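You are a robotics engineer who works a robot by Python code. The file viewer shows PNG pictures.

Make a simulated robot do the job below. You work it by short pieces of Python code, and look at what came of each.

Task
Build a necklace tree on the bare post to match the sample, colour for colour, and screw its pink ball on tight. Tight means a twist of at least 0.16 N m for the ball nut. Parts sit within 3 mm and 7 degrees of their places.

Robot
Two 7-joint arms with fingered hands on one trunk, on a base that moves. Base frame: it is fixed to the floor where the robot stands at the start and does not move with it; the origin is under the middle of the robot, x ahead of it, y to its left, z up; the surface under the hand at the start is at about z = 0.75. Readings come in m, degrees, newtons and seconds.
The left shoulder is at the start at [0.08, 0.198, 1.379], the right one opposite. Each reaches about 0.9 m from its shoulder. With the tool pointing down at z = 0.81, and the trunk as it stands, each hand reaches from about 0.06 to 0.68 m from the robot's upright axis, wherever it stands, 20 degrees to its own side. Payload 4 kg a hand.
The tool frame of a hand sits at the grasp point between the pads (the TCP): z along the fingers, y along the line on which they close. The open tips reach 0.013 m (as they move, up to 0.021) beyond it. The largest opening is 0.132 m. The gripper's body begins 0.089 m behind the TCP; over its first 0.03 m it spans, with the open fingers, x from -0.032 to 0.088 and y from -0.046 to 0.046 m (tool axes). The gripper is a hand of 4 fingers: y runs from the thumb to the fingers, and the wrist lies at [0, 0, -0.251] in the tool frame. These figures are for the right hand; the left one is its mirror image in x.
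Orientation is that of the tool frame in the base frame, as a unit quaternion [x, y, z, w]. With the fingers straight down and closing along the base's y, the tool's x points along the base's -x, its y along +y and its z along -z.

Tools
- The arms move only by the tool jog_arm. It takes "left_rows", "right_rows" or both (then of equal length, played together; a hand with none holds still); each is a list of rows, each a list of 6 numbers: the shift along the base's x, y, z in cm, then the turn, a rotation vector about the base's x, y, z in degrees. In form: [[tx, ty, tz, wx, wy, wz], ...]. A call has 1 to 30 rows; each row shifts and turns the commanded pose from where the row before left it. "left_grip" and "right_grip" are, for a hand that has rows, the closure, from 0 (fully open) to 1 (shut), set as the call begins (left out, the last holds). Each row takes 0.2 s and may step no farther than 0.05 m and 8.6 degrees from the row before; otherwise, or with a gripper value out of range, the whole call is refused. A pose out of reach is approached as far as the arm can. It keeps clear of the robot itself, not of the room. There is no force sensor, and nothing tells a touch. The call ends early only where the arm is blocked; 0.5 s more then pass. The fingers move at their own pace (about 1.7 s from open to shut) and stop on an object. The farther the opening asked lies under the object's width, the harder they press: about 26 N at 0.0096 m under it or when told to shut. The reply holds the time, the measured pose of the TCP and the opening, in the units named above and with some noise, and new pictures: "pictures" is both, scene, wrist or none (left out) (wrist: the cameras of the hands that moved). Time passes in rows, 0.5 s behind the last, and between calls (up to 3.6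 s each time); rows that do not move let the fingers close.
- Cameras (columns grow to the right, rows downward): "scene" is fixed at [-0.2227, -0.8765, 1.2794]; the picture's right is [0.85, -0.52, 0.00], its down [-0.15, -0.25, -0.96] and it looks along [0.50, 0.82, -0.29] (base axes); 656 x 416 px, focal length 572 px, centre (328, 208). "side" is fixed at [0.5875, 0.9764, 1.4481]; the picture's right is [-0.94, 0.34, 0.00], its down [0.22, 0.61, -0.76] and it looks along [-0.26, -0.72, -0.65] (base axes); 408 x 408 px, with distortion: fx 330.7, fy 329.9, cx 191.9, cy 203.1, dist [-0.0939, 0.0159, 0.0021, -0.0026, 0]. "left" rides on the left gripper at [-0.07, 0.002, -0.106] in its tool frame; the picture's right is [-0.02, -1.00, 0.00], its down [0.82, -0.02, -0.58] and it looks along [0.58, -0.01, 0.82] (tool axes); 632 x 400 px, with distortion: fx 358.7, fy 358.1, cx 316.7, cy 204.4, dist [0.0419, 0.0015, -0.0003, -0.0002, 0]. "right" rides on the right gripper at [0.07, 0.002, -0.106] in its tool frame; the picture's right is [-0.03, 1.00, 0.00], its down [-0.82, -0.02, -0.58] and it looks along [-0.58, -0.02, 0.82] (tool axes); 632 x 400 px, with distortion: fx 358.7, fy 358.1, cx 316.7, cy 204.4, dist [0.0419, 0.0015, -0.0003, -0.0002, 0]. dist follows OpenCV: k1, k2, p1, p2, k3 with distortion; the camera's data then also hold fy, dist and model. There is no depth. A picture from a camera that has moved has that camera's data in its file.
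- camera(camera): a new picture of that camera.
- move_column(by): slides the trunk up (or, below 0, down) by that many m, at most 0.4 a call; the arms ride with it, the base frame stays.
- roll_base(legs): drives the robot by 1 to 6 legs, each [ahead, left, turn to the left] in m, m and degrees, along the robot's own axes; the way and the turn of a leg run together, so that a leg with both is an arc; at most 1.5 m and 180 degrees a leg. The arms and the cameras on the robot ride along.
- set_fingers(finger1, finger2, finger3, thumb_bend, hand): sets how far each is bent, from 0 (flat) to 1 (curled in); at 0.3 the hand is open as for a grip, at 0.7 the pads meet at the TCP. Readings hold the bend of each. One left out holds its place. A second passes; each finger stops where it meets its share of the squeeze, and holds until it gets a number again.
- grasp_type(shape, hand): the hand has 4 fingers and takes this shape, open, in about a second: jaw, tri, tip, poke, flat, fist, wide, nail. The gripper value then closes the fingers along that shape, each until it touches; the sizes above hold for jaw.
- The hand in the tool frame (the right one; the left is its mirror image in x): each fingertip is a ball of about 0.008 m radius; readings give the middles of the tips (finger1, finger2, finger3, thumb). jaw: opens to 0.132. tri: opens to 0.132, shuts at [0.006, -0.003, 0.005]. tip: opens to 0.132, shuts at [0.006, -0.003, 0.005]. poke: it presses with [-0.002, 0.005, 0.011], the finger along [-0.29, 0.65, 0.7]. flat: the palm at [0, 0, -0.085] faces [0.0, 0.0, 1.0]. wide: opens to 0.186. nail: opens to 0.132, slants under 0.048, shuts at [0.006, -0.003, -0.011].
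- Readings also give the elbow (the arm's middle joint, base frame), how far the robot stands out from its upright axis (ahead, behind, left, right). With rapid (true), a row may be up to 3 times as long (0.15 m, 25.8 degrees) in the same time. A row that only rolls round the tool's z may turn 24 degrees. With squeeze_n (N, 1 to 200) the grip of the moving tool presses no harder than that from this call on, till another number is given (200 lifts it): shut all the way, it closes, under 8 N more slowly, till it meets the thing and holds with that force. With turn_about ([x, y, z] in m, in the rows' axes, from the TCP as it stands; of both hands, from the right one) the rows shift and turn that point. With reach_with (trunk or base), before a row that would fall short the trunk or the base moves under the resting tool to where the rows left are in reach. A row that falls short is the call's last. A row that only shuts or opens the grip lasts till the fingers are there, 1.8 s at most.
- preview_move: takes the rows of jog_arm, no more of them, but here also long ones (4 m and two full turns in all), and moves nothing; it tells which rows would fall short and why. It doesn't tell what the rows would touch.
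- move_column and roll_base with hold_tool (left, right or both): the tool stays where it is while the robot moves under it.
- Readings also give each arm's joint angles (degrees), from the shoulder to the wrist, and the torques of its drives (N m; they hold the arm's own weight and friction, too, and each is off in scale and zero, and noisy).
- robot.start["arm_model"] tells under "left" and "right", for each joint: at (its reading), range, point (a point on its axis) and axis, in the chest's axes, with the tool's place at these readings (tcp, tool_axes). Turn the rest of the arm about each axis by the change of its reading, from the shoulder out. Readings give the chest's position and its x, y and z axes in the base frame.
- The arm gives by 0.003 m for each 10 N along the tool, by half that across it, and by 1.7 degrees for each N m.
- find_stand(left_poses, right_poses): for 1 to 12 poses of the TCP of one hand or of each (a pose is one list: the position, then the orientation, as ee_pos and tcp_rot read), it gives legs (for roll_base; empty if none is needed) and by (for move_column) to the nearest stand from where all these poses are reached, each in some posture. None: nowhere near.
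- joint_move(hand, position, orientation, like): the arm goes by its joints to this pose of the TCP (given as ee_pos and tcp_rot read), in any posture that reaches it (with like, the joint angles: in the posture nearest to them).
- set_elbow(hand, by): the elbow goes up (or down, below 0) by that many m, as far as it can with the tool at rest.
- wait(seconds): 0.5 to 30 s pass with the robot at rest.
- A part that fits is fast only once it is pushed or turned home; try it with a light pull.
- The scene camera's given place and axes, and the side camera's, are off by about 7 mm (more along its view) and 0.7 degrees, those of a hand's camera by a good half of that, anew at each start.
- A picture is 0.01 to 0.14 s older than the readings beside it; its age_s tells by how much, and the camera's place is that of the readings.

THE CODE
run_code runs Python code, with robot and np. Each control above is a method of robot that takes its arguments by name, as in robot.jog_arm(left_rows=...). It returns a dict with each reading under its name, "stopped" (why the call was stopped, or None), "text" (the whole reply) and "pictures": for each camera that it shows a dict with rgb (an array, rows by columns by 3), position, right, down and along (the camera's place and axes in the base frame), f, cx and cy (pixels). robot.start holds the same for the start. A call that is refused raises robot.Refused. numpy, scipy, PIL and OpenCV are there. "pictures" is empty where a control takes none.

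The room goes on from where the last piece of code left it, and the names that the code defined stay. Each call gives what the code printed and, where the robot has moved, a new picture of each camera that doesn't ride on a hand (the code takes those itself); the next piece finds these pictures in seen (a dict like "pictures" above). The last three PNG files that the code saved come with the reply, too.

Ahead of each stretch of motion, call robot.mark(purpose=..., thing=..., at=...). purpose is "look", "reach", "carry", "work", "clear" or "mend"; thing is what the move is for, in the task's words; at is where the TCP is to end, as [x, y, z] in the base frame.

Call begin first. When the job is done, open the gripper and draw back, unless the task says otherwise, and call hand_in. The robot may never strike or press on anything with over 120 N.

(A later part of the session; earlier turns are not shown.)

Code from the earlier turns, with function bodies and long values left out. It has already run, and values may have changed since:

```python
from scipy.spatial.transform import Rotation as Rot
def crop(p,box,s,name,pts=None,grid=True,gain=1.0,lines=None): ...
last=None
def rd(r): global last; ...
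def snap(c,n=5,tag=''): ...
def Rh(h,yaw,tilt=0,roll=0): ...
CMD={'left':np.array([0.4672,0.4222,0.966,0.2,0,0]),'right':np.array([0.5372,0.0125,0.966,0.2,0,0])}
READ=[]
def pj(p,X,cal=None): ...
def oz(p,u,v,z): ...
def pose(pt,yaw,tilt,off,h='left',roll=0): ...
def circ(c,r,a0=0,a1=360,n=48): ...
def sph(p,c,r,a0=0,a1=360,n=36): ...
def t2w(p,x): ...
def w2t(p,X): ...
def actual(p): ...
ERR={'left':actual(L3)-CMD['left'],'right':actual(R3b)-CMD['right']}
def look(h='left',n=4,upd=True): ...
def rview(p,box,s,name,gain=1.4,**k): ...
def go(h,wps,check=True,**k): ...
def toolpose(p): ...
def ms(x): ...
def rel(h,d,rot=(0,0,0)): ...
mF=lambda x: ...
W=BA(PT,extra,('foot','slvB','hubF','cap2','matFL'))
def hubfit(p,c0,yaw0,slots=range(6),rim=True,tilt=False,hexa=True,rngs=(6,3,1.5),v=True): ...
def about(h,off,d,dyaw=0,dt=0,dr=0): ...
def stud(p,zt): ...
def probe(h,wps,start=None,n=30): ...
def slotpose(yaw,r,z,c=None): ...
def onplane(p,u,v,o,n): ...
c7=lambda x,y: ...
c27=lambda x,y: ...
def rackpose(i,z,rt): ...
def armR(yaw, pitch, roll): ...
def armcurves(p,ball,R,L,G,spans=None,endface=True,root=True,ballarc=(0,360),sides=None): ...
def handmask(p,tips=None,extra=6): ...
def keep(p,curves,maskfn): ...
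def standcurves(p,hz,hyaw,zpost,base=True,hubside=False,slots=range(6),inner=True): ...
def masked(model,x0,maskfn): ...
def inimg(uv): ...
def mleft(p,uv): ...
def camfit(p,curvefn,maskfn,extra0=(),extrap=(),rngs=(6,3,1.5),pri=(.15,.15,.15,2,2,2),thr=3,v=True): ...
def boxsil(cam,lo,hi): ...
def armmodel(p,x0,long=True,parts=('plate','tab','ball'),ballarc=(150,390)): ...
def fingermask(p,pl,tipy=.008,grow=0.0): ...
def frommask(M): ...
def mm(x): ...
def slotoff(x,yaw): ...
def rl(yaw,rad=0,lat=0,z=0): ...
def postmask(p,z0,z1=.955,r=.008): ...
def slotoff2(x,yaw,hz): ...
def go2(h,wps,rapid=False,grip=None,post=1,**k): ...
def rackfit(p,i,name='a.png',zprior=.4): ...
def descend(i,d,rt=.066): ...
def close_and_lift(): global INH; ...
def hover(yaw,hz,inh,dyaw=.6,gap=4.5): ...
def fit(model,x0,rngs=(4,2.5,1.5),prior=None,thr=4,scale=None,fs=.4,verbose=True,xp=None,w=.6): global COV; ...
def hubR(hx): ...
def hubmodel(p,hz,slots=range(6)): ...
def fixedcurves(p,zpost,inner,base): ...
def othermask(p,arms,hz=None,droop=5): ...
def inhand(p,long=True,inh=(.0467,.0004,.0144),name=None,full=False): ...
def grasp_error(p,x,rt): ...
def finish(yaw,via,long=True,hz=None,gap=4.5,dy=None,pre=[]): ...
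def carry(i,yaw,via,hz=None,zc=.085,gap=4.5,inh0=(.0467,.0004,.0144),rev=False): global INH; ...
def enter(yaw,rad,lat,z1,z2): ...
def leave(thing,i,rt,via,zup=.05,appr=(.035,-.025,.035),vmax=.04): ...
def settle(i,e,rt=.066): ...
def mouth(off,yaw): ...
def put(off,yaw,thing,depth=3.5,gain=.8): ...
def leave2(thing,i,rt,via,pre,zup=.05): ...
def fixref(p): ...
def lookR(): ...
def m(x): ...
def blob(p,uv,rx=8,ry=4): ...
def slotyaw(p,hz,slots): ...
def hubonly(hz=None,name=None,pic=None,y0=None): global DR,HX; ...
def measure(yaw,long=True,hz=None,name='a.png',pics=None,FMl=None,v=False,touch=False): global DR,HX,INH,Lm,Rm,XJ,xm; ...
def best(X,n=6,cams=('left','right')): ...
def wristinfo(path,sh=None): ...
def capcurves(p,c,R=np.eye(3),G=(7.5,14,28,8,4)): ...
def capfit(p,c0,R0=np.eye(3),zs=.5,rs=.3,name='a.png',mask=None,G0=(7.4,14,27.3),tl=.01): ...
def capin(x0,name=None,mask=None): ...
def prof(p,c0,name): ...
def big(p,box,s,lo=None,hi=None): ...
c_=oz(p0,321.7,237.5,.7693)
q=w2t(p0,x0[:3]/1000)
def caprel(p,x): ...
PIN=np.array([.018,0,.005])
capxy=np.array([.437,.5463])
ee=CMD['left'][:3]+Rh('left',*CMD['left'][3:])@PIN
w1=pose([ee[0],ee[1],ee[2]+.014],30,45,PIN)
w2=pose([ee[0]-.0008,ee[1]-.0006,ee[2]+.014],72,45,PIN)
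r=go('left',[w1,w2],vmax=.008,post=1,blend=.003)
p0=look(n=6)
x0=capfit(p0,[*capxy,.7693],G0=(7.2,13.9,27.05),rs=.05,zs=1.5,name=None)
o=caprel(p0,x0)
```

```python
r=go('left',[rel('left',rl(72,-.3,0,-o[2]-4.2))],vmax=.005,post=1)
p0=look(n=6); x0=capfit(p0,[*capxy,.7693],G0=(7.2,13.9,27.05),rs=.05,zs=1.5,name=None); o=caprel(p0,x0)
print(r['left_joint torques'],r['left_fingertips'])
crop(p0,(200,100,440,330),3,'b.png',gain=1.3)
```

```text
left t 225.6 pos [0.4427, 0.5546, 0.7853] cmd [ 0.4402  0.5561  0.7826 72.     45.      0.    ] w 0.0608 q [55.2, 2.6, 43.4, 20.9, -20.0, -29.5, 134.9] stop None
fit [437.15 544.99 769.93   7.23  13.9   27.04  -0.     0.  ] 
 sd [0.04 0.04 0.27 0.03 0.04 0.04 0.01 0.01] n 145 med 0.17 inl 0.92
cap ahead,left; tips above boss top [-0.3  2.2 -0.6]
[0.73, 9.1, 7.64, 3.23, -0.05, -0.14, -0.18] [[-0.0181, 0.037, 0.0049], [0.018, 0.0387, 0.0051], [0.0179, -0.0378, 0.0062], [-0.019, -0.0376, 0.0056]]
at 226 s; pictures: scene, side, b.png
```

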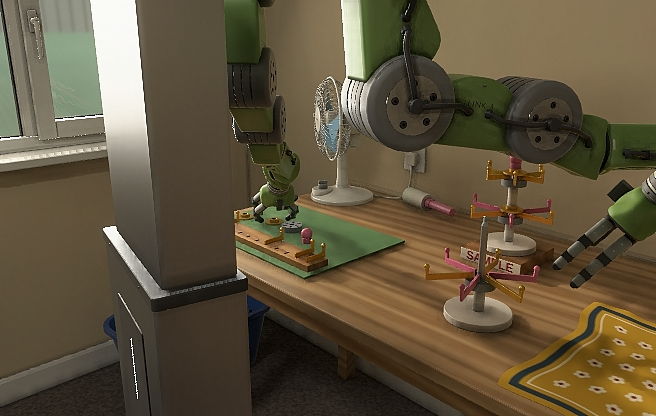

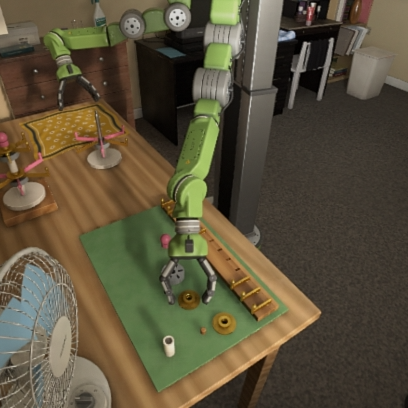

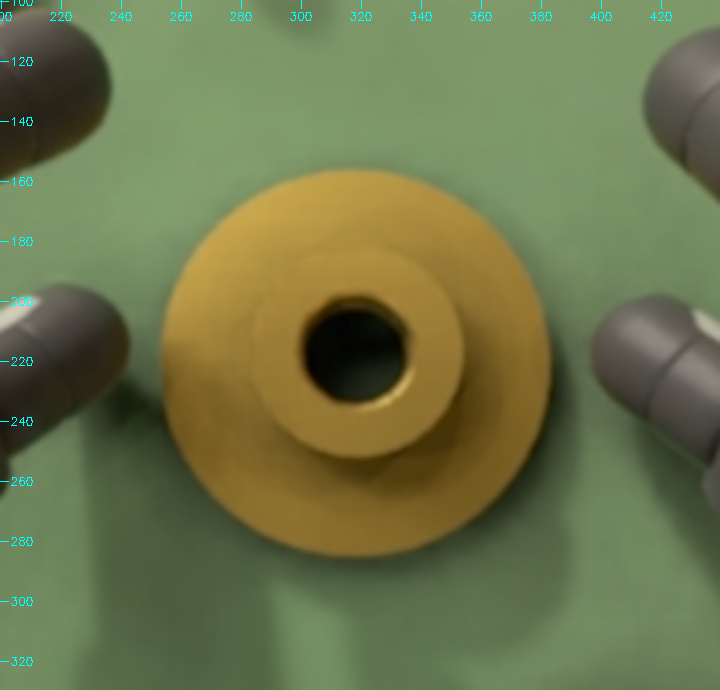

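```python
for i,(h_,c,r) in enumerate(READ):
    if h_=='left' and c[2]<.86 and c[1]>.2:
        R=Rot.from_quat(r['left_tcp_rot']).as_matrix(); t=np.array(r['left_fingertips'])@R.T+r['left_ee_pos']
        print(i,r['time_s'],np.round(c,4).tolist(),'ee z',r['left_ee_pos'][2],'tipz',t[:,2].round(4),r['left_joint torques'],r['left_bend'])
pR=fixref(snap('right',12)); uv=pj(pR,[*capxy,.765])[0].astype(int); rview(pR,(uv[0]-30,uv[1]-20,uv[0]+30,uv[1]+30),16,'b.png',gain=1.0)
pS=snap('side',12); uv=pj(pS,[*capxy,.765])[0].astype(int); crop(pS,(uv[0]-35,uv[1]-45,uv[0]+35,uv[1]+20),14,'c.png',gain=1.2,grid=False)
crop(p0,(0,0,632,400),2,'a.png',gain=1.5)
```

```text
3 12.1 [0.4431, 0.6387, 0.8106, 29.8567, 58.0964, -0.0428] ee z 0.8099 tipz [0.8223 0.7919 0.7925 0.8228] [-0.4, 7.01, 7.48, 6.16, 0.78, 0.29, 0.03] [0.53, 0.53, 0.53, 0.53]
4 12.8 [0.4441, 0.6419, 0.8116, 30.1637, 58.4049, 0.2982] ee z 0.8107 tipz [0.8231 0.7925 0.7934 0.8239] [0.01, 7.88, 7.4, 5.8, 0.82, 0.17, 0.02] [0.53, 0.53, 0.53, 0.53]
11 33.5 [0.5178, 0.5869, 0.8541, 50.0, 56.0, 0.0] ee z 0.8555 tipz [0.8662 0.837  0.8373 0.8669] [0.38, 4.18, 7.63, 6.33, 0.13, 0.72, -0.02] [0.47, 0.47, 0.47, 0.46]
12 35.0 [0.5189, 0.5957, 0.7847, 50.0036, 57.873, 0.1034] ee z 0.7847 tipz [0.7959 0.7661 0.7662 0.7964] [0.63, 4.97, 6.88, 5.88, 0.23, 0.44, -0.08] [0.47, 0.47, 0.47, 0.46]
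13 37.7 [0.5189, 0.5957, 0.8547, 50.0036, 57.873, 0.1034] ee z 0.8549 tipz [0.8661 0.8379 0.8362 0.8666] [-0.38, 5.24, 7.86, 6.44, 0.12, 0.82, 0.03] [0.47, 0.58, 0.49, 0.47]
22 63.4 [0.3554, 0.446, 0.835, 11.7, 0.0, 0.0] ee z 0.8356 tipz [0.8307 0.8306 0.8304 0.8307] [-0.04, 11.98, 9.88, 5.17, 0.12, -0.06, -0.02] [0.65, 0.65, 0.65, 0.64]
23 64.5 [0.3552, 0.4472, 0.7905, 11.7, 0.0, 0.0] ee z 0.7904 tipz [0.7854 0.7853 0.7853 0.7856] [0.41, 12.14, 10.15, 5.69, 0.01, 0.03, -0.07] [0.65, 0.65, 0.65, 0.64]
24 65.1 [0.3554, 0.4459, 0.7898, 11.7, 0.0, 0.0] ee z 0.7899 tipz [0.785  0.7848 0.7847 0.7851] [0.24, 11.98, 9.94, 5.83, 0.04, -0.01, -0.06] [0.65, 0.65, 0.65, 0.64]
25 68.3 [0.3554, 0.4459, 0.8498, 11.7, 0.0, 0.0] ee z 0.8499 tipz [0.8458 0.8454 0.845  0.8454] [0.7, 12.35, 10.19, 5.37, 0.14, -0.12, 0.05] [0.7, 0.7, 0.7, 0.7]
31 83.1 [0.3478, 0.4849, 0.828, 11.7, 0.0, 0.0] ee z 0.8269 tipz [0.8217 0.8212 0.8217 0.8222] [0.14, 13.34, 10.71, 5.47, 0.05, -0.07, -0.03] [0.65, 0.65, 0.65, 0.64]
32 84.3 [0.3488, 0.4863, 0.7915, 11.7, 0.0, 0.0] ee z 0.7917 tipz [0.7864 0.786  0.7866 0.787 ] [0.27, 13.85, 10.06, 5.47, -0.02, 0.05, -0.06] [0.65, 0.65, 0.65, 0.64]
33 84.8 [0.3481, 0.4859, 0.7892, 11.7, 0.0, 0.0] ee z 0.7892 tipz [0.784  0.7835 0.784  0.7845] [0.33, 13.38, 9.93, 5.09, 0.05, -0.04, -0.03] [0.65, 0.65, 0.65, 0.64]
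34 87.5 [0.3481, 0.4859, 0.8112, 11.7, 0.0, 0.0] ee z 0.8101 tipz [0.8048 0.8059 0.8043 0.8058] [-0.05, 14.57, 10.31, 5.09, 0.03, -0.07, 0.04] [0.71, 0.71, 0.7, 0.69]
42 107.7 [0.3642, 0.4075, 0.828, 11.7, 0.0, 0.0] ee z 0.8278 tipz [0.8231 0.8234 0.8226 0.8232] [-0.59, 10.51, 10.35, 5.34, -0.05, -0.04, -0.03] [0.65, 0.65, 0.65, 0.64]
43 109.1 [0.3643, 0.4089, 0.7892, 11.7, 0.0, 0.0] ee z 0.79 tipz [0.7852 0.7856 0.7849 0.7854] [0.01, 10.05, 10.74, 5.51, 0.08, 0.03, -0.01] [0.65, 0.65, 0.65, 0.64]
44 111.7 [0.3643, 0.4089, 0.8112, 11.7, 0.0, 0.0] ee z 0.8116 tipz [0.8069 0.8071 0.8081 0.8063] [0.45, 10.33, 9.97, 5.23, 0.16, -0.14, -0.06] [0.7, 0.71, 0.7, 0.69]
51 131.4 [0.3388, 0.5233, 0.828, 11.7, 0.0, 0.0] ee z 0.8263 tipz [0.8212 0.8212 0.8208 0.821 ] [-0.47, 15.65, 10.47, 5.22, 0.15, -0.09, 0.01] [0.65, 0.65, 0.65, 0.64]
52 132.9 [0.3394, 0.5223, 0.7914, 11.7, 0.0, 0.0] ee z 0.7893 tipz [0.7842 0.7842 0.7838 0.784 ] [-0.29, 17.09, 9.93, 5.05, -0.05, 0.03, -0.02] [0.65, 0.65, 0.65, 0.64]
53 135.4 [0.3394, 0.5223, 0.8134, 11.7, 0.0, 0.0] ee z 0.8124 tipz [0.807  0.8082 0.8082 0.8084] [0.14, 15.95, 10.34, 5.62, 0.09, -0.08, 0.0] [0.71, 0.71, 0.7, 0.69]
58 155.4 [0.388, 0.2918, 0.7917, 11.7, 0.0, 0.0] ee z 0.7914 tipz [0.7867 0.7862 0.7859 0.7867] [-0.33, 5.79, 9.95, 5.51, 0.01, 0.03, -0.05] [0.64, 0.65, 0.65, 0.64]
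59 158.0 [0.388, 0.2918, 0.8137, 11.7, 0.0, 0.0] ee z 0.8127 tipz [0.8074 0.8084 0.8091 0.8088] [0.31, 6.31, 9.81, 5.38, 0.07, -0.08, 0.05] [0.71, 0.71, 0.7, 0.69]
65 177.8 [0.3797, 0.3308, 0.7914, 11.7, 0.0, 0.0] ee z 0.7911 tipz [0.7865 0.7866 0.7866 0.7855] [0.19, 6.83, 9.91, 5.46, -0.01, 0.03, -0.03] [0.65, 0.65, 0.65, 0.65]
66 178.4 [0.379, 0.3302, 0.7898, 11.7, 0.0, 0.0] ee z 0.7904 tipz [0.7858 0.7859 0.7859 0.7848] [0.3, 7.11, 10.16, 5.36, 0.0, 0.03, -0.05] [0.65, 0.65, 0.65, 0.65]
67 181.4 [0.379, 0.3302, 0.8118, 11.7, 0.0, 0.0] ee z 0.811 tipz [0.806  0.8074 0.8054 0.8069] [0.31, 7.68, 9.71, 5.34, 0.06, -0.07, -0.04] [0.7, 0.7, 0.71, 0.71]
72 199.3 [0.4561, 0.5578, 0.8286, 30.0, 45.0, 0.0] ee z 0.8258 tipz [0.8348 0.8103 0.8094 0.8353] [0.03, 12.99, 10.36, 5.91, 0.53, 0.42, -0.07] [0.56, 0.56, 0.57, 0.56]
73 201.0 [0.4551, 0.5594, 0.7881, 30.0, 45.0, 0.0] ee z 0.7861 tipz [0.7951 0.7706 0.7697 0.7956] [-0.06, 14.44, 9.27, 4.8, 0.38, 0.35, 0.04] [0.56, 0.56, 0.57, 0.56]
74 201.4 [0.4558, 0.5586, 0.7866, 30.0, 45.0, 0.0] ee z 0.785 tipz [0.794  0.7695 0.7686 0.7945] [0.01, 13.76, 9.93, 5.11, 0.48, 0.29, -0.02] [0.56, 0.56, 0.57, 0.56]
75 210.9 [0.4558, 0.5586, 0.7876, 30.0, 45.0, 0.0] ee z 0.7873 tipz [0.8014 0.7699 0.7713 0.8011] [-0.36, 13.22, 9.19, 5.16, 0.44, 0.13, 0.05] [0.74, 0.59, 0.59, 0.64]
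76 212.5 [0.4558, 0.5586, 0.7888, 30.0, 45.0, 0.0] ee z 0.7874 tipz [0.7962 0.77   0.771  0.7968] [-0.37, 13.54, 9.11, 4.7, 0.48, 0.18, 0.02] [0.58, 0.59, 0.58, 0.52]
77 215.2 [0.4558, 0.5586, 0.7903, 30.0, 45.0, 0.0] ee z 0.7878 tipz [0.797  0.7714 0.7717 0.7972] [0.03, 14.02, 9.92, 5.47, 0.53, 0.26, -0.03] [0.52, 0.56, 0.56, 0.52]
78 218.9 [0.4523, 0.5566, 0.7933, 30.0, 45.0, 0.0] ee z 0.7924 tipz [0.8016 0.7764 0.7766 0.8019] [0.13, 14.39, 9.86, 5.04, 0.53, 0.36, -0.01] [0.52, 0.61, 0.61, 0.52]
79 221.8 [0.4462, 0.5529, 0.7829, 30.0, 45.0, 0.0] ee z 0.7836 tipz [0.7926 0.7675 0.767  0.7933] [0.12, 10.75, 6.1, 2.84, -0.19, -0.2, -0.23] [0.52, 0.51, 0.51, 0.52]
80 224.1 [0.4403, 0.5564, 0.7969, 72.0, 45.0, 0.0] ee z 0.796 tipz [0.8053 0.7796 0.7792 0.8055] [0.09, 12.63, 9.84, 5.49, -0.24, 0.34, 0.03] [0.52, 0.51, 0.51, 0.52]
81 225.6 [0.4402, 0.5561, 0.7826, 72.0, 45.0, 0.0] ee z 0.7853 tipz [0.7945 0.7688 0.7684 0.795 ] [0.73, 9.1, 7.64, 3.23, -0.05, -0.14, -0.18] [0.52, 0.51, 0.52, 0.52]
at 226 s; pictures: b.png, c.png, a.png
```

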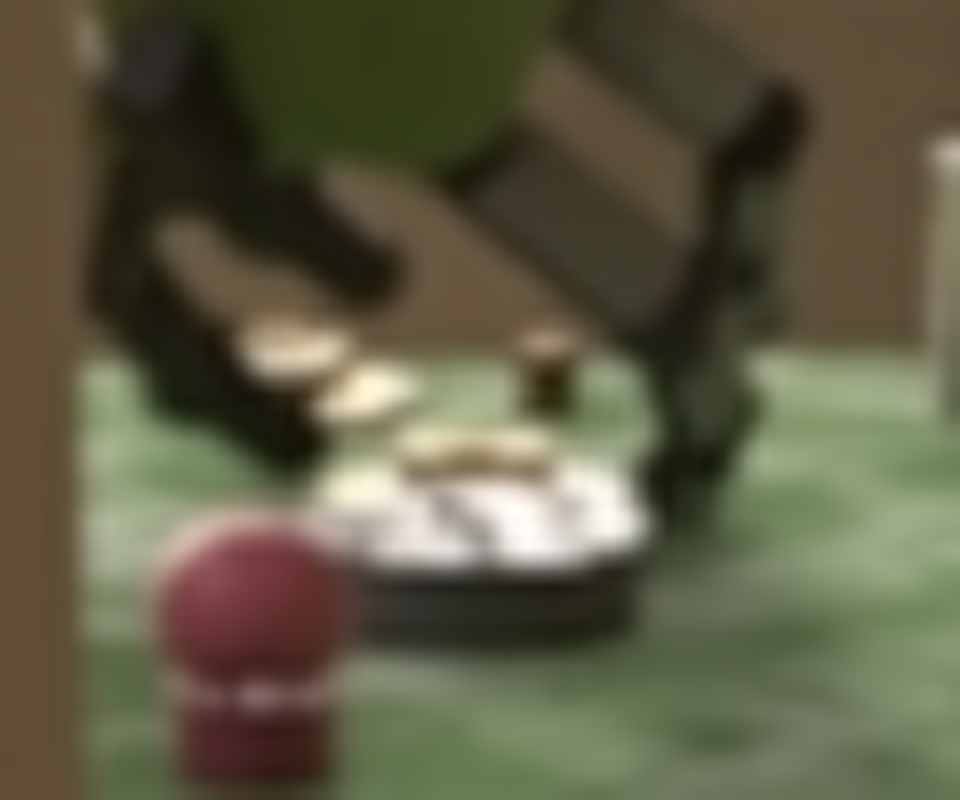

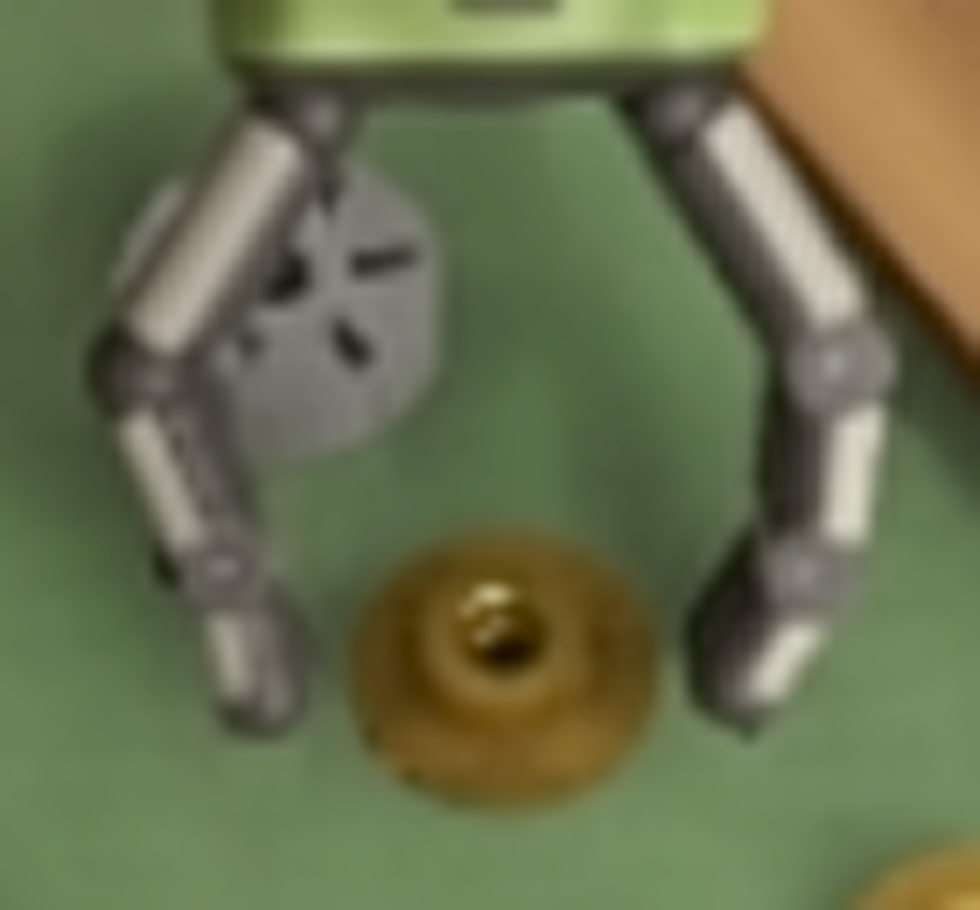

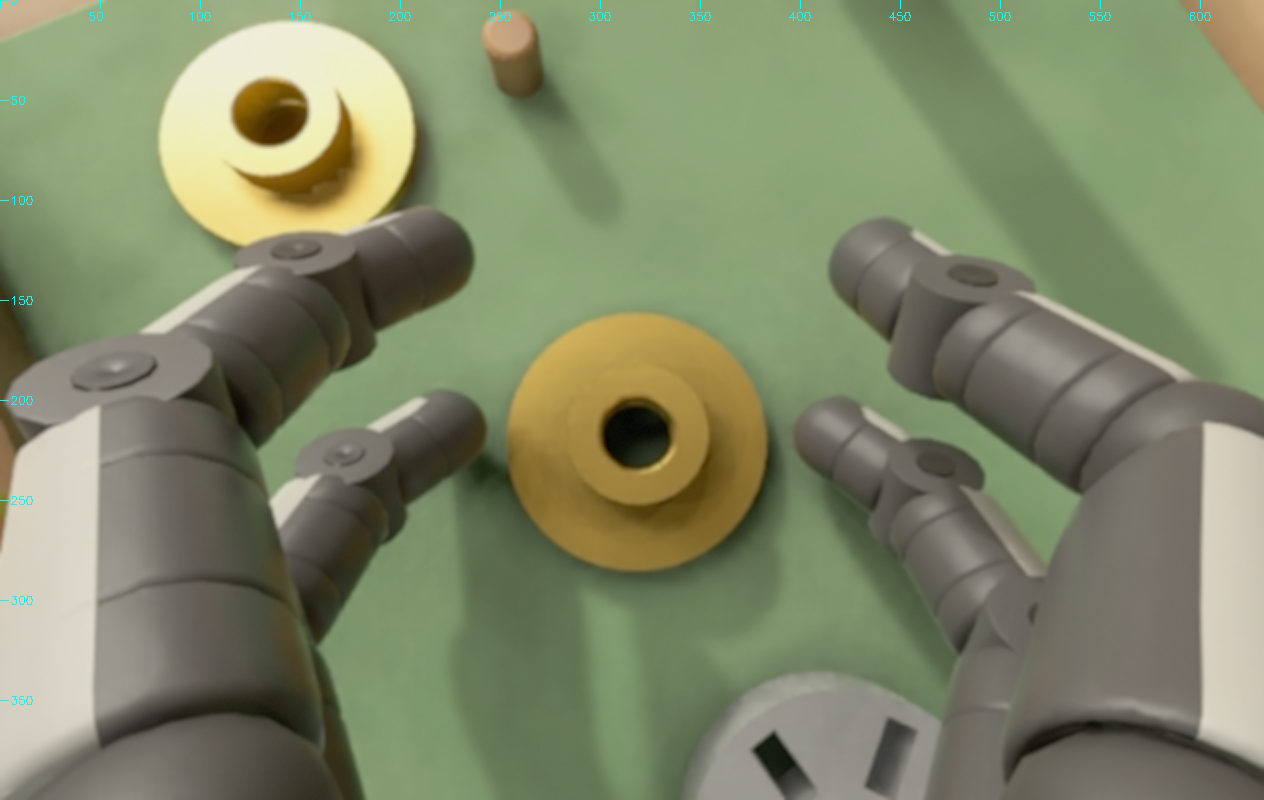

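```python
robot.mark(purpose="mend",thing="gold cap for the lower tier: stand where an upright hand reaches it and the far parts",at=[.4526,.555,.777])
r=go('left',[rel('left',[0,0,45])],vmax=.02)
r=rd(robot.move_column(by=-.12,hold_tool='both')); print(r['stopped'],r['chest position'],r['left_ee_pos'],r['right_ee_pos'],r['left_joint angles'],r['right_joint angles'])
if not r['stopped']:
    r=rd(robot.roll_base(legs=[[-.088,.094,0]],hold_tool='both')); print(r['stopped'],r['chest position'],r['robot x, y, heading'],r['left_ee_pos'],r['right_ee_pos'],r['left_joint angles'],r['right_joint angles'])
pL=snap('left',4); pR=snap('right',4); print(actual(pL).round(4),CMD['left'].round(4)); print(actual(pR).round(4),CMD['right'].round(4))
rview(pR,(150,110,470,330),4,'b.png')
```

```text
left t 227.0 pos [0.4404, 0.5559, 0.8265] cmd [ 0.4402  0.5561  0.8276 72.     45.      0.    ] w 0.0608 q [55.4, -5.0, 55.0, 23.6, -12.9, -36.9, 130.7] stop None
None [0.0702, -0.1555, 1.3375] [0.4412, 0.5559, 0.8274] [0.5845, -0.339, 0.9251] [55.3, -9.4, 58.6, 31.9, -6.9, -45.3, 128.5] [15.2, 3.4, 67.9, 21.9, 157.1, 141.1, -78.3]
None [-0.0152, -0.0629, 1.3381] [-0.0188, -0.0635, 0.2] [0.4429, 0.5549, 0.8273] [0.5847, -0.342, 0.9246] [37.6, -11.4, 58.3, 35.1, -17.9, -55.4, 154.0] [21.6, 53.3, 17.3, 10.4, 162.6, 127.8, -81.3]
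[ 0.443   0.5551  0.8297 72.0313 44.895  -0.0264] [ 0.4402  0.5561  0.8276 72.     45.      0.    ]
[  0.5857  -0.3417   0.9246 104.7627 -35.1866  -0.1946] [  0.5825  -0.3407   0.9245 105.     -35.       0.    ]
at 234 s; pictures: scene, side, b.png
```

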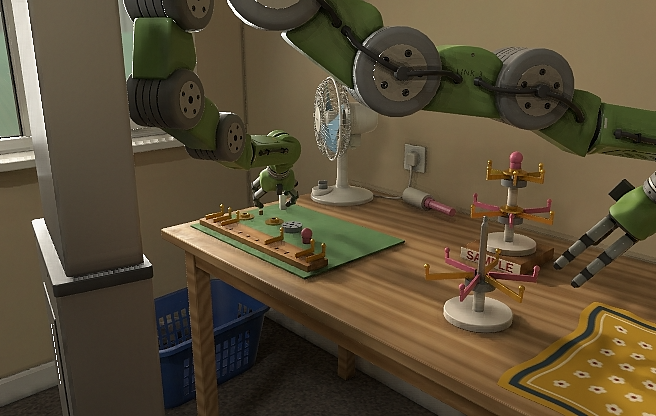

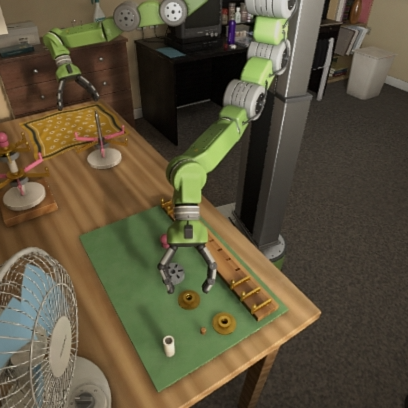

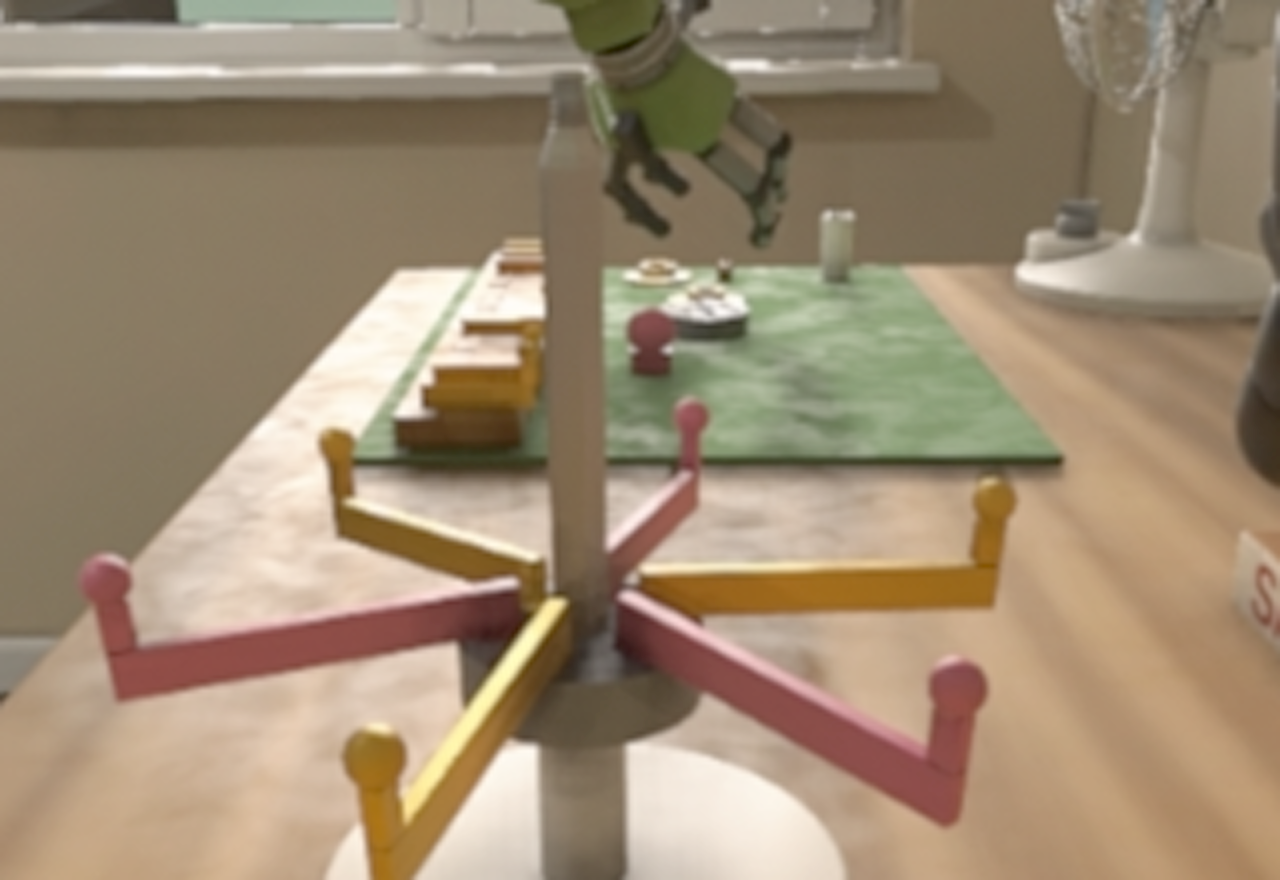

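```python
print(last['text'])
CMD['left']=actual(pL)-np.r_[ERR['left'][:3]*0,0,0,0]; CMD['left'][3:]=[72,45,0]
CMD['right'][:3]=actual(pR)[:3]
print(probe('left',[pose([*capxy,.80],30,0,PIN),pose([*capxy,.771],30,0,PIN)]))
print(probe('left',[pose([*capxy,.80],-30,0,PIN),pose([*capxy,.771],-30,0,PIN)]))
print(probe('left',[pose([*capxy,.80],-60,0,PIN),pose([*capxy,.771],-60,0,PIN)]))
```

```text
time_s: 233.6
left_ee_pos: [0.4429, 0.5549, 0.8273]
left_tcp_rot: [-0.544, 0.747, 0.225, 0.308]
left_gripper_width: 0.0608
left_shape: fingers
left_bend: [0.52, 0.51, 0.51, 0.52]
left_fingertips: [[-0.0181, 0.037, 0.0049], [0.018, 0.0387, 0.0051], [0.0184, -0.0377, 0.0073], [-0.019, -0.0376, 0.0056]]
left_joint angles: [37.6, -11.4, 58.3, 35.1, -17.9, -55.4, 154.0]
left_joint torques: [0.5, 9.76, 10.8, 6.2, -0.38, 0.27, -0.09]
left_elbow: [0.1506, 0.2059, 1.0831]
right_ee_pos: [0.5847, -0.342, 0.9246]
right_tcp_rot: [0.756, -0.581, -0.24, -0.183]
right_gripper_width: 0.1318
right_shape: jaw
right_bend: [0.3, 0.3, 0.3, 0.3]
right_fingertips: [[0.0182, 0.0747, 0.0051], [-0.0179, 0.0735, 0.0046], [-0.0181, -0.0748, 0.0052], [0.018, -0.0739, 0.0049]]
right_joint angles: [21.6, 53.3, 17.3, 10.4, 162.6, 127.8, -81.3]
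right_joint torques: [-0.47, 19.42, 12.18, 5.46, 0.38, 0.56, -0.07]
right_elbow: [0.3454, -0.3731, 1.2181]
trunk travel left (down, up): [-0.747, 0.093]
robot x, y, heading: [-0.0188, -0.0635, 0.2]
stands out: [0.701, 0.275, 0.658, 0.479]
chest position: [-0.0152, -0.0629, 1.3381]
chest axes: [[1.0, 0.0022, -0.003], [-0.0022, 1.0, 0.0004], [0.003, -0.0004, 1.0]]
(9, 'left hand would fall short: row 9 (row 9: the arm is stretched; short by 0.01 m and 1.0 degrees; the last pose is in reach with the trunk moved by -0.15 m; with reach_with the robot looks for a place from which the rows are in reach)')
(15, 'every row is in reach')
(18, 'every row is in reach')
at 234 s; pictures: scene, side
```

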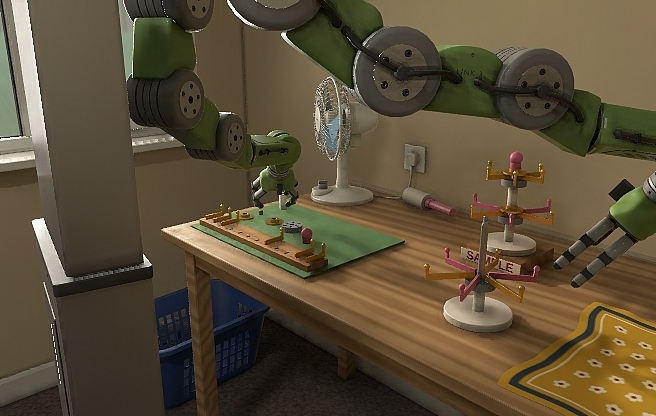

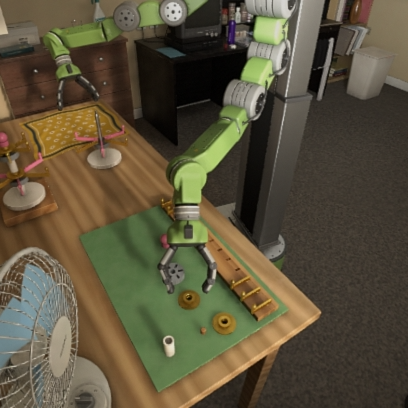

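```python
PN=np.array([-.018,0,.005])
capxy=np.array([.4375,.5457])
wps=[pose([*capxy,.805],20,8,PN),pose([*capxy,.785],5,0,PN)]
print(probe('left',wps+[pose([*capxy,.770],5,0,PN)]))
robot.mark(purpose="reach",thing="gold cap for the lower tier",at=[float(x) for x in pose([*capxy,.771],5,0,PN)[:3]])
r=rd(robot.set_fingers(finger1=.60,thumb_bend=.60,hand='left')); print(r['left_bend'],r['left_fingertips'])
r=go('left',wps,vmax=.02,post=1,blend=.01); print(r['chest position'],r['left_joint torques'])
def caprel(p,x,P=PN):
    q=w2t(p,x[:3]/1000); v=(q-P)*1000; R=toolpose(p)[1]; w=R@v; y=CMD['left'][3]
    o=np.array([w@rl(y,1),w@rl(y,0,1),-w[2]]); print('cap ahead,left; tips above boss top',o.round(1)); return o
p0=look(n=6); x0=capfit(p0,[*capxy,.7693],G0=(7.2,13.9,27.05),rs=.05,zs=1.5,name='a.png'); o=caprel(p0,x0)
crop(p0,(0,0,632,400),2,'b.png',gain=1.3,lines=[pj(p0,sph(p0,t2w(p0,t),.008)) for t in r['left_fingertips']])
```

```text
(11, 'every row is in reach')
[0.6, 0.51, 0.51, 0.6] [[-0.0179, 0.0254, 0.0044], [0.018, 0.0387, 0.0051], [0.0184, -0.0377, 0.0073], [-0.0188, -0.0255, 0.005]]
left t 238.1 pos [0.4188, 0.5454, 0.7868] cmd [0.4196 0.5441 0.79   5.     0.     0.    ] w 0.0342 q [48.9, 32.5, 32.8, 9.5, 26.2, -89.0, 72.2] stop None
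[-0.0162, -0.062, 1.3341] [-0.1, 17.18, 10.57, 5.34, -0.03, 0.05, 0.04]
fit [436.37 548.5  769.05   7.26  13.93  27.02  -0.     0.  ] 
 sd [0.1  0.04 0.26 0.04 0.03 0.04 0.01 0.01] n 139 med 0.26 inl 0.76
cap ahead,left; tips above boss top [ 0.4  0.4 13.2]
at 238 s; pictures: scene, side, a.png, b.png
```

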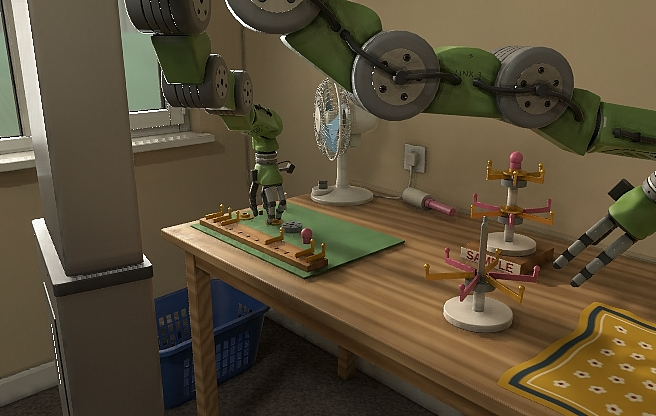

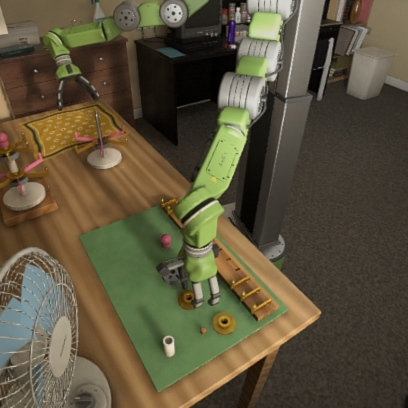

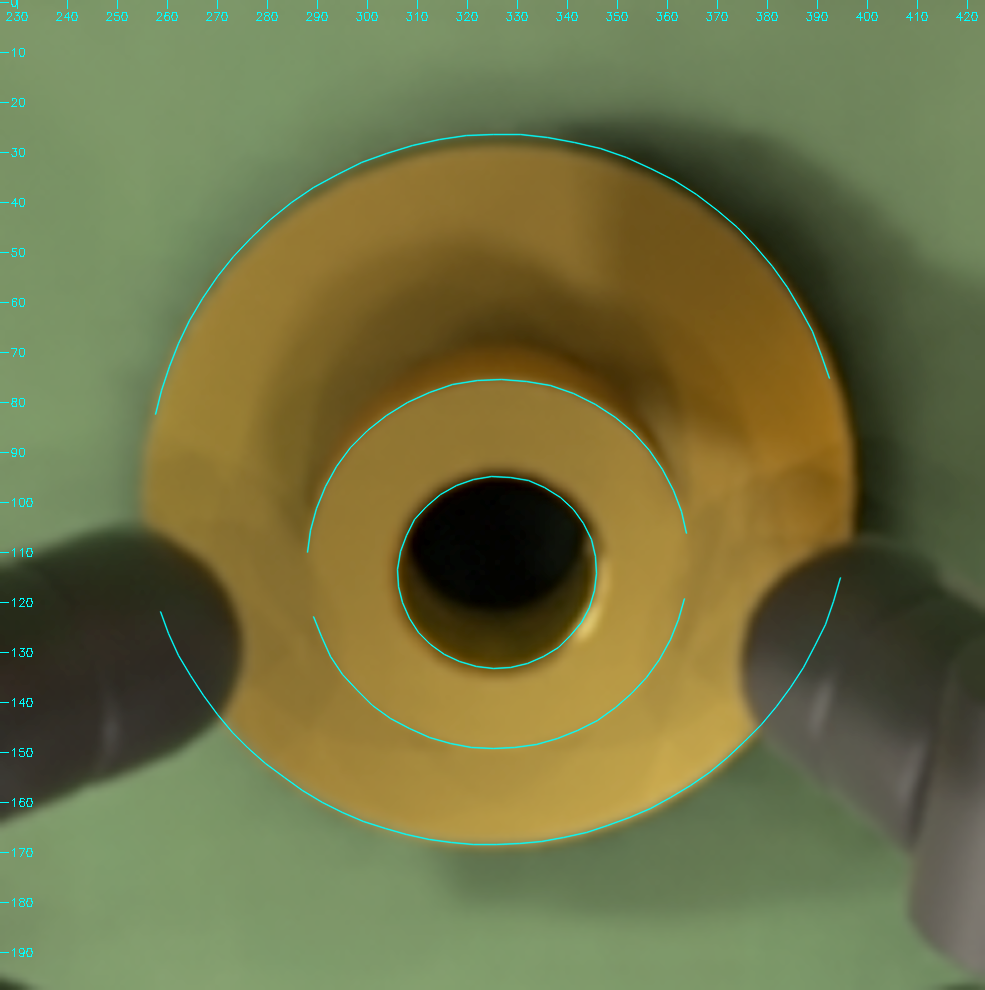

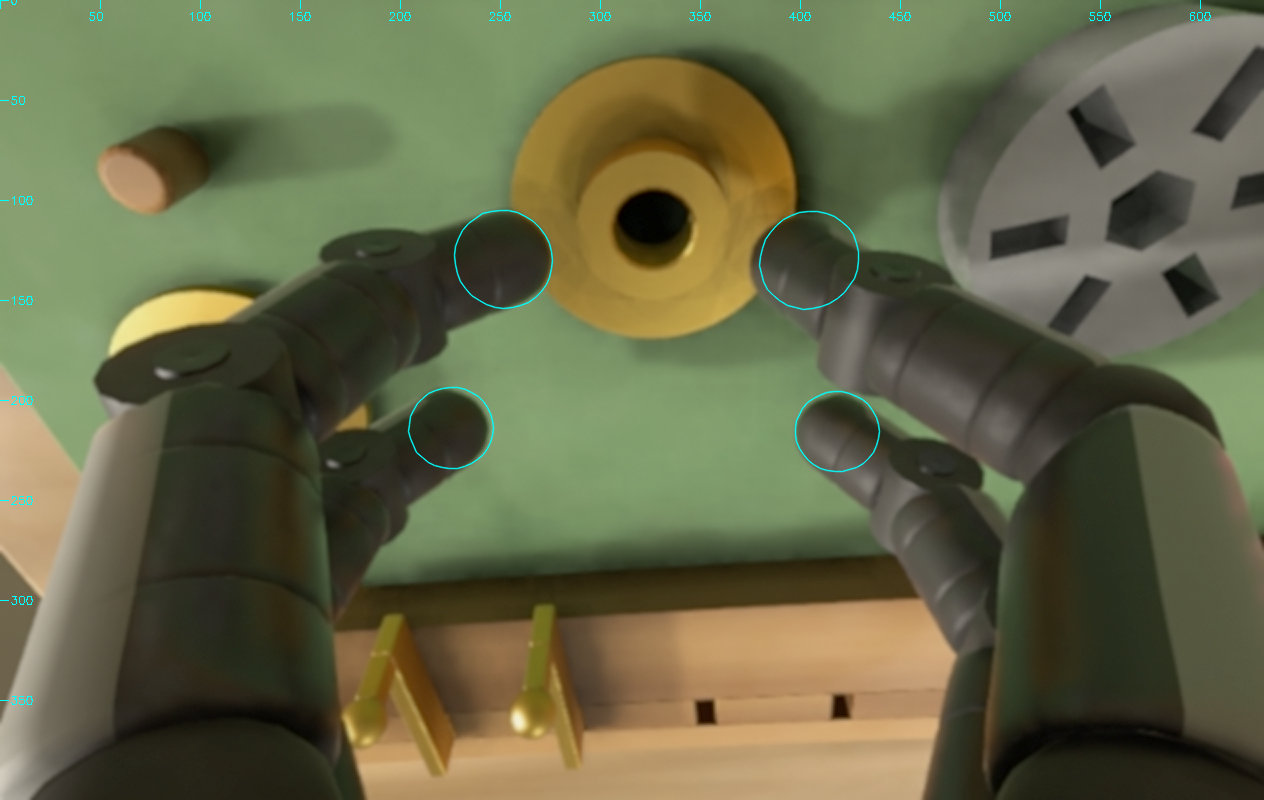

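```python
r=go('left',[rel('left',rl(5,o[0],0,-o[2]+1.8))],vmax=.005,post=1); print(r['left_joint torques'],r['left_fingertips'])
p0=look(n=6); x0=capfit(p0,x0[:3]/1000,G0=(7.2,13.9,27.05),rs=.05,zs=1.5,name='a.png'); o=caprel(p0,x0)
```

```text
left t 239.2 pos [0.419, 0.5464, 0.7771] cmd [0.42   0.5442 0.7786 5.     0.     0.    ] w 0.034 q [48.9, 33.6, 29.6, 11.0, 25.8, -88.1, 71.9] stop None
[-0.38, 16.69, 9.51, 4.66, 0.11, 0.06, -0.03] [[-0.0179, 0.0254, 0.0044], [0.018, 0.0387, 0.0051], [0.0184, -0.0377, 0.0073], [-0.0185, -0.0237, 0.0056]]
fit [436.9  547.14 769.13   7.29  13.95  27.01  -0.     0.  ] 
 sd [0.09 0.03 0.23 0.04 0.03 0.04 0.01 0.01] n 140 med 0.23 inl 0.74
cap ahead,left; tips above boss top [0.5 0.  1.9]
at 239 s; pictures: scene, side, a.png
```

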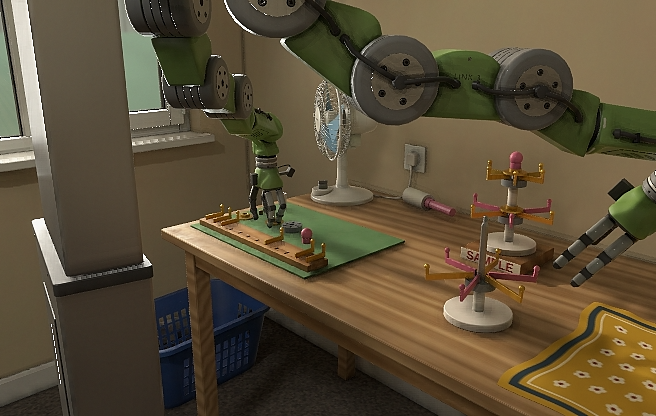

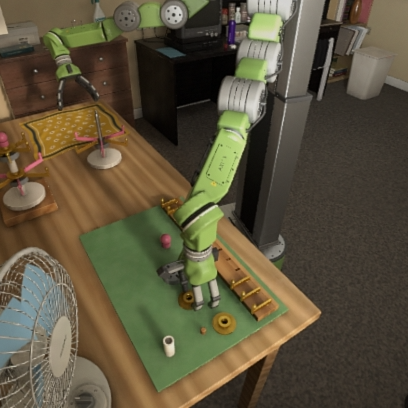

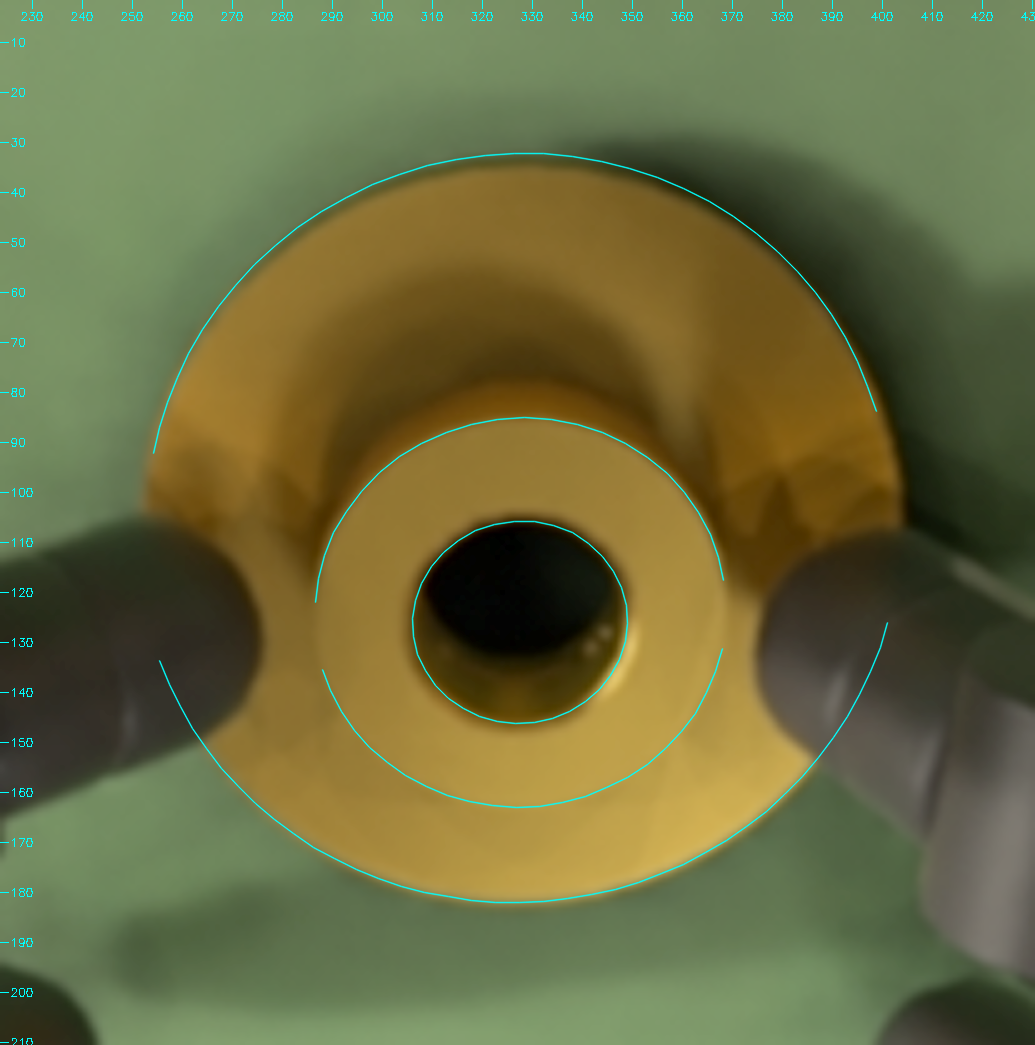

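```python
r=rd(robot.set_fingers(finger1=.655,thumb_bend=.655,hand='left')); print(r['left_bend'],r['left_fingertips'],r['left_joint torques'])
p0=look(n=6); x0=capfit(p0,x0[:3]/1000,G0=(7.2,13.9,27.05),rs=.05,zs=1.5,name='a.png'); o=caprel(p0,x0)
```

```text
[0.61, 0.51, 0.51, 0.65] [[-0.0181, 0.0227, 0.0049], [0.018, 0.0387, 0.0051], [0.0184, -0.0377, 0.0073], [-0.0182, -0.0184, 0.0068]] [0.72, 15.47, 8.61, 3.84, -0.13, -0.07, -0.08]
fit [437.17 548.19 769.82   7.31  13.95  27.01  -0.     0.  ] 
 sd [0.1  0.04 0.23 0.04 0.03 0.04 0.01 0.01] n 132 med 0.25 inl 0.77
cap ahead,left; tips above boss top [-0.4  2.3  3.3]
at 240 s; pictures: scene, side, a.png
```

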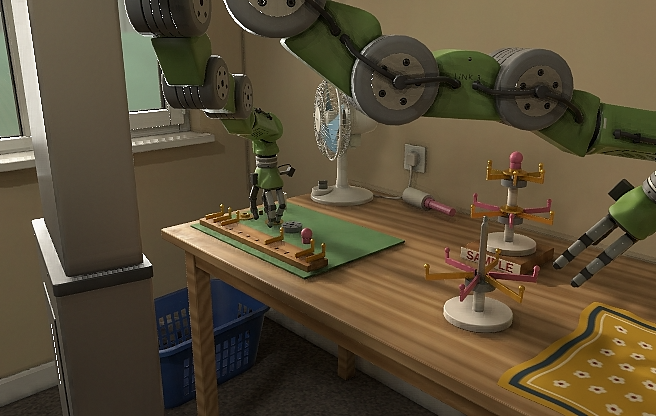

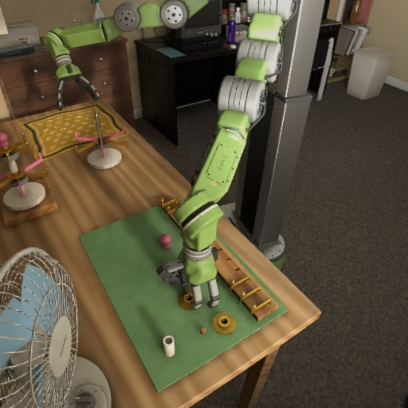

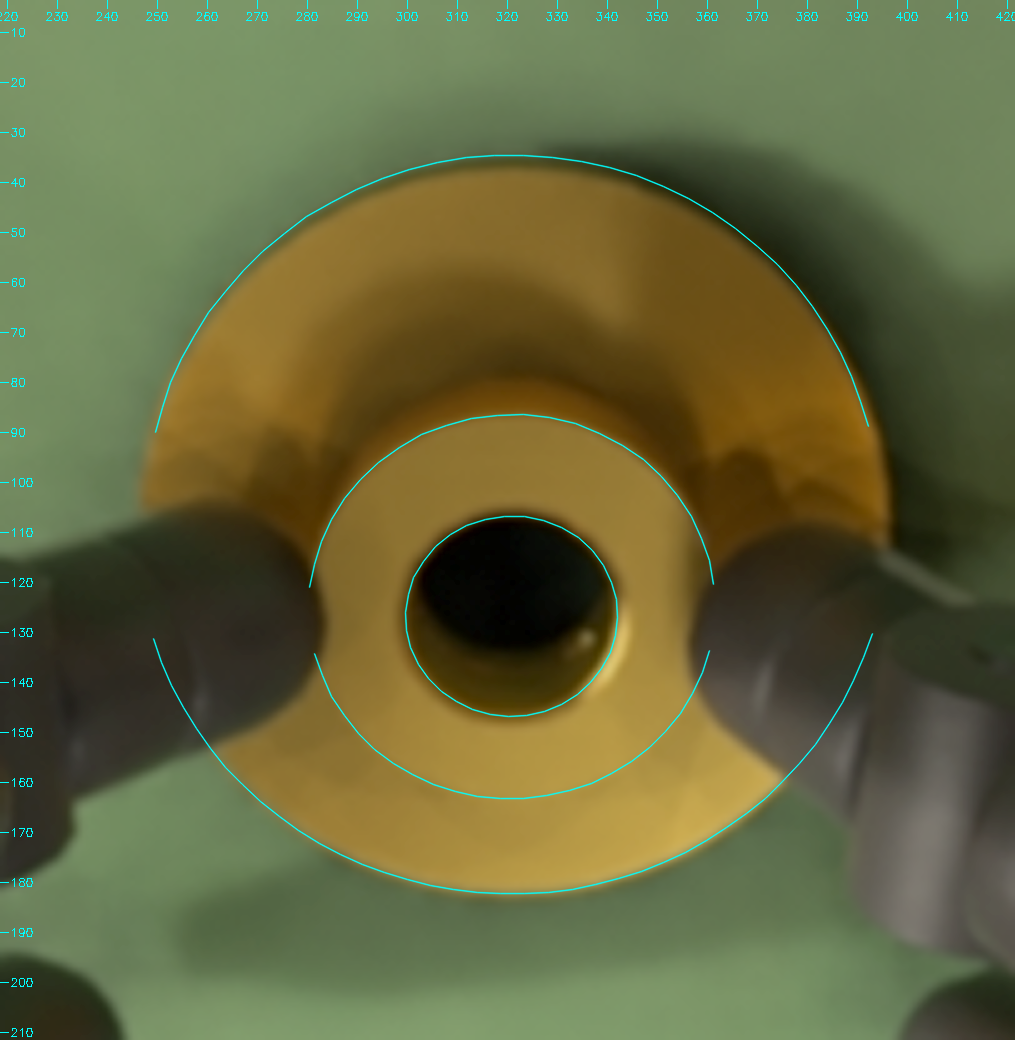

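```python
robot.mark(purpose="carry",thing="gold cap onto the post, over the long arms",at=[.516,-.155,.873])
r=go('left',[rel('left',[0,0,20])],vmax=.007,post=1); print(r['left_joint torques'],r['left_fingertips'],r['left_bend'])
p0=look(n=6); x0=capfit(p0,t2w(p0,[-.0176,.0023,.0083]),G0=(7.3,13.95,27.0),rs=.03,zs=2,name='a.png',tl=4); o=caprel(p0,x0)
```

```text
left t 242.1 pos [0.4193, 0.544, 0.7963] cmd [0.42   0.5442 0.7986 5.     0.     0.    ] w 0.0208 q [48.8, 29.0, 34.7, 15.7, 28.6, -94.9, 74.8] stop None
[-0.05, 17.42, 10.33, 5.5, 0.03, 0.01, -0.01] [[-0.018, 0.0192, 0.0058], [0.018, 0.0387, 0.0051], [0.0184, -0.0377, 0.0073], [-0.0186, -0.0167, 0.0068]] [0.63, 0.51, 0.51, 0.66]
fit [436.93 549.07 787.77   7.3   13.95  27.     1.15  -6.8 ] 
 sd [0.13 0.12 0.35 0.03 0.03 0.03 0.66 0.58] n 43 med 0.57 inl 0.53
cap ahead,left; tips above boss top [0.  2.4 3.2]
at 242 s; pictures: scene, side, a.png
```

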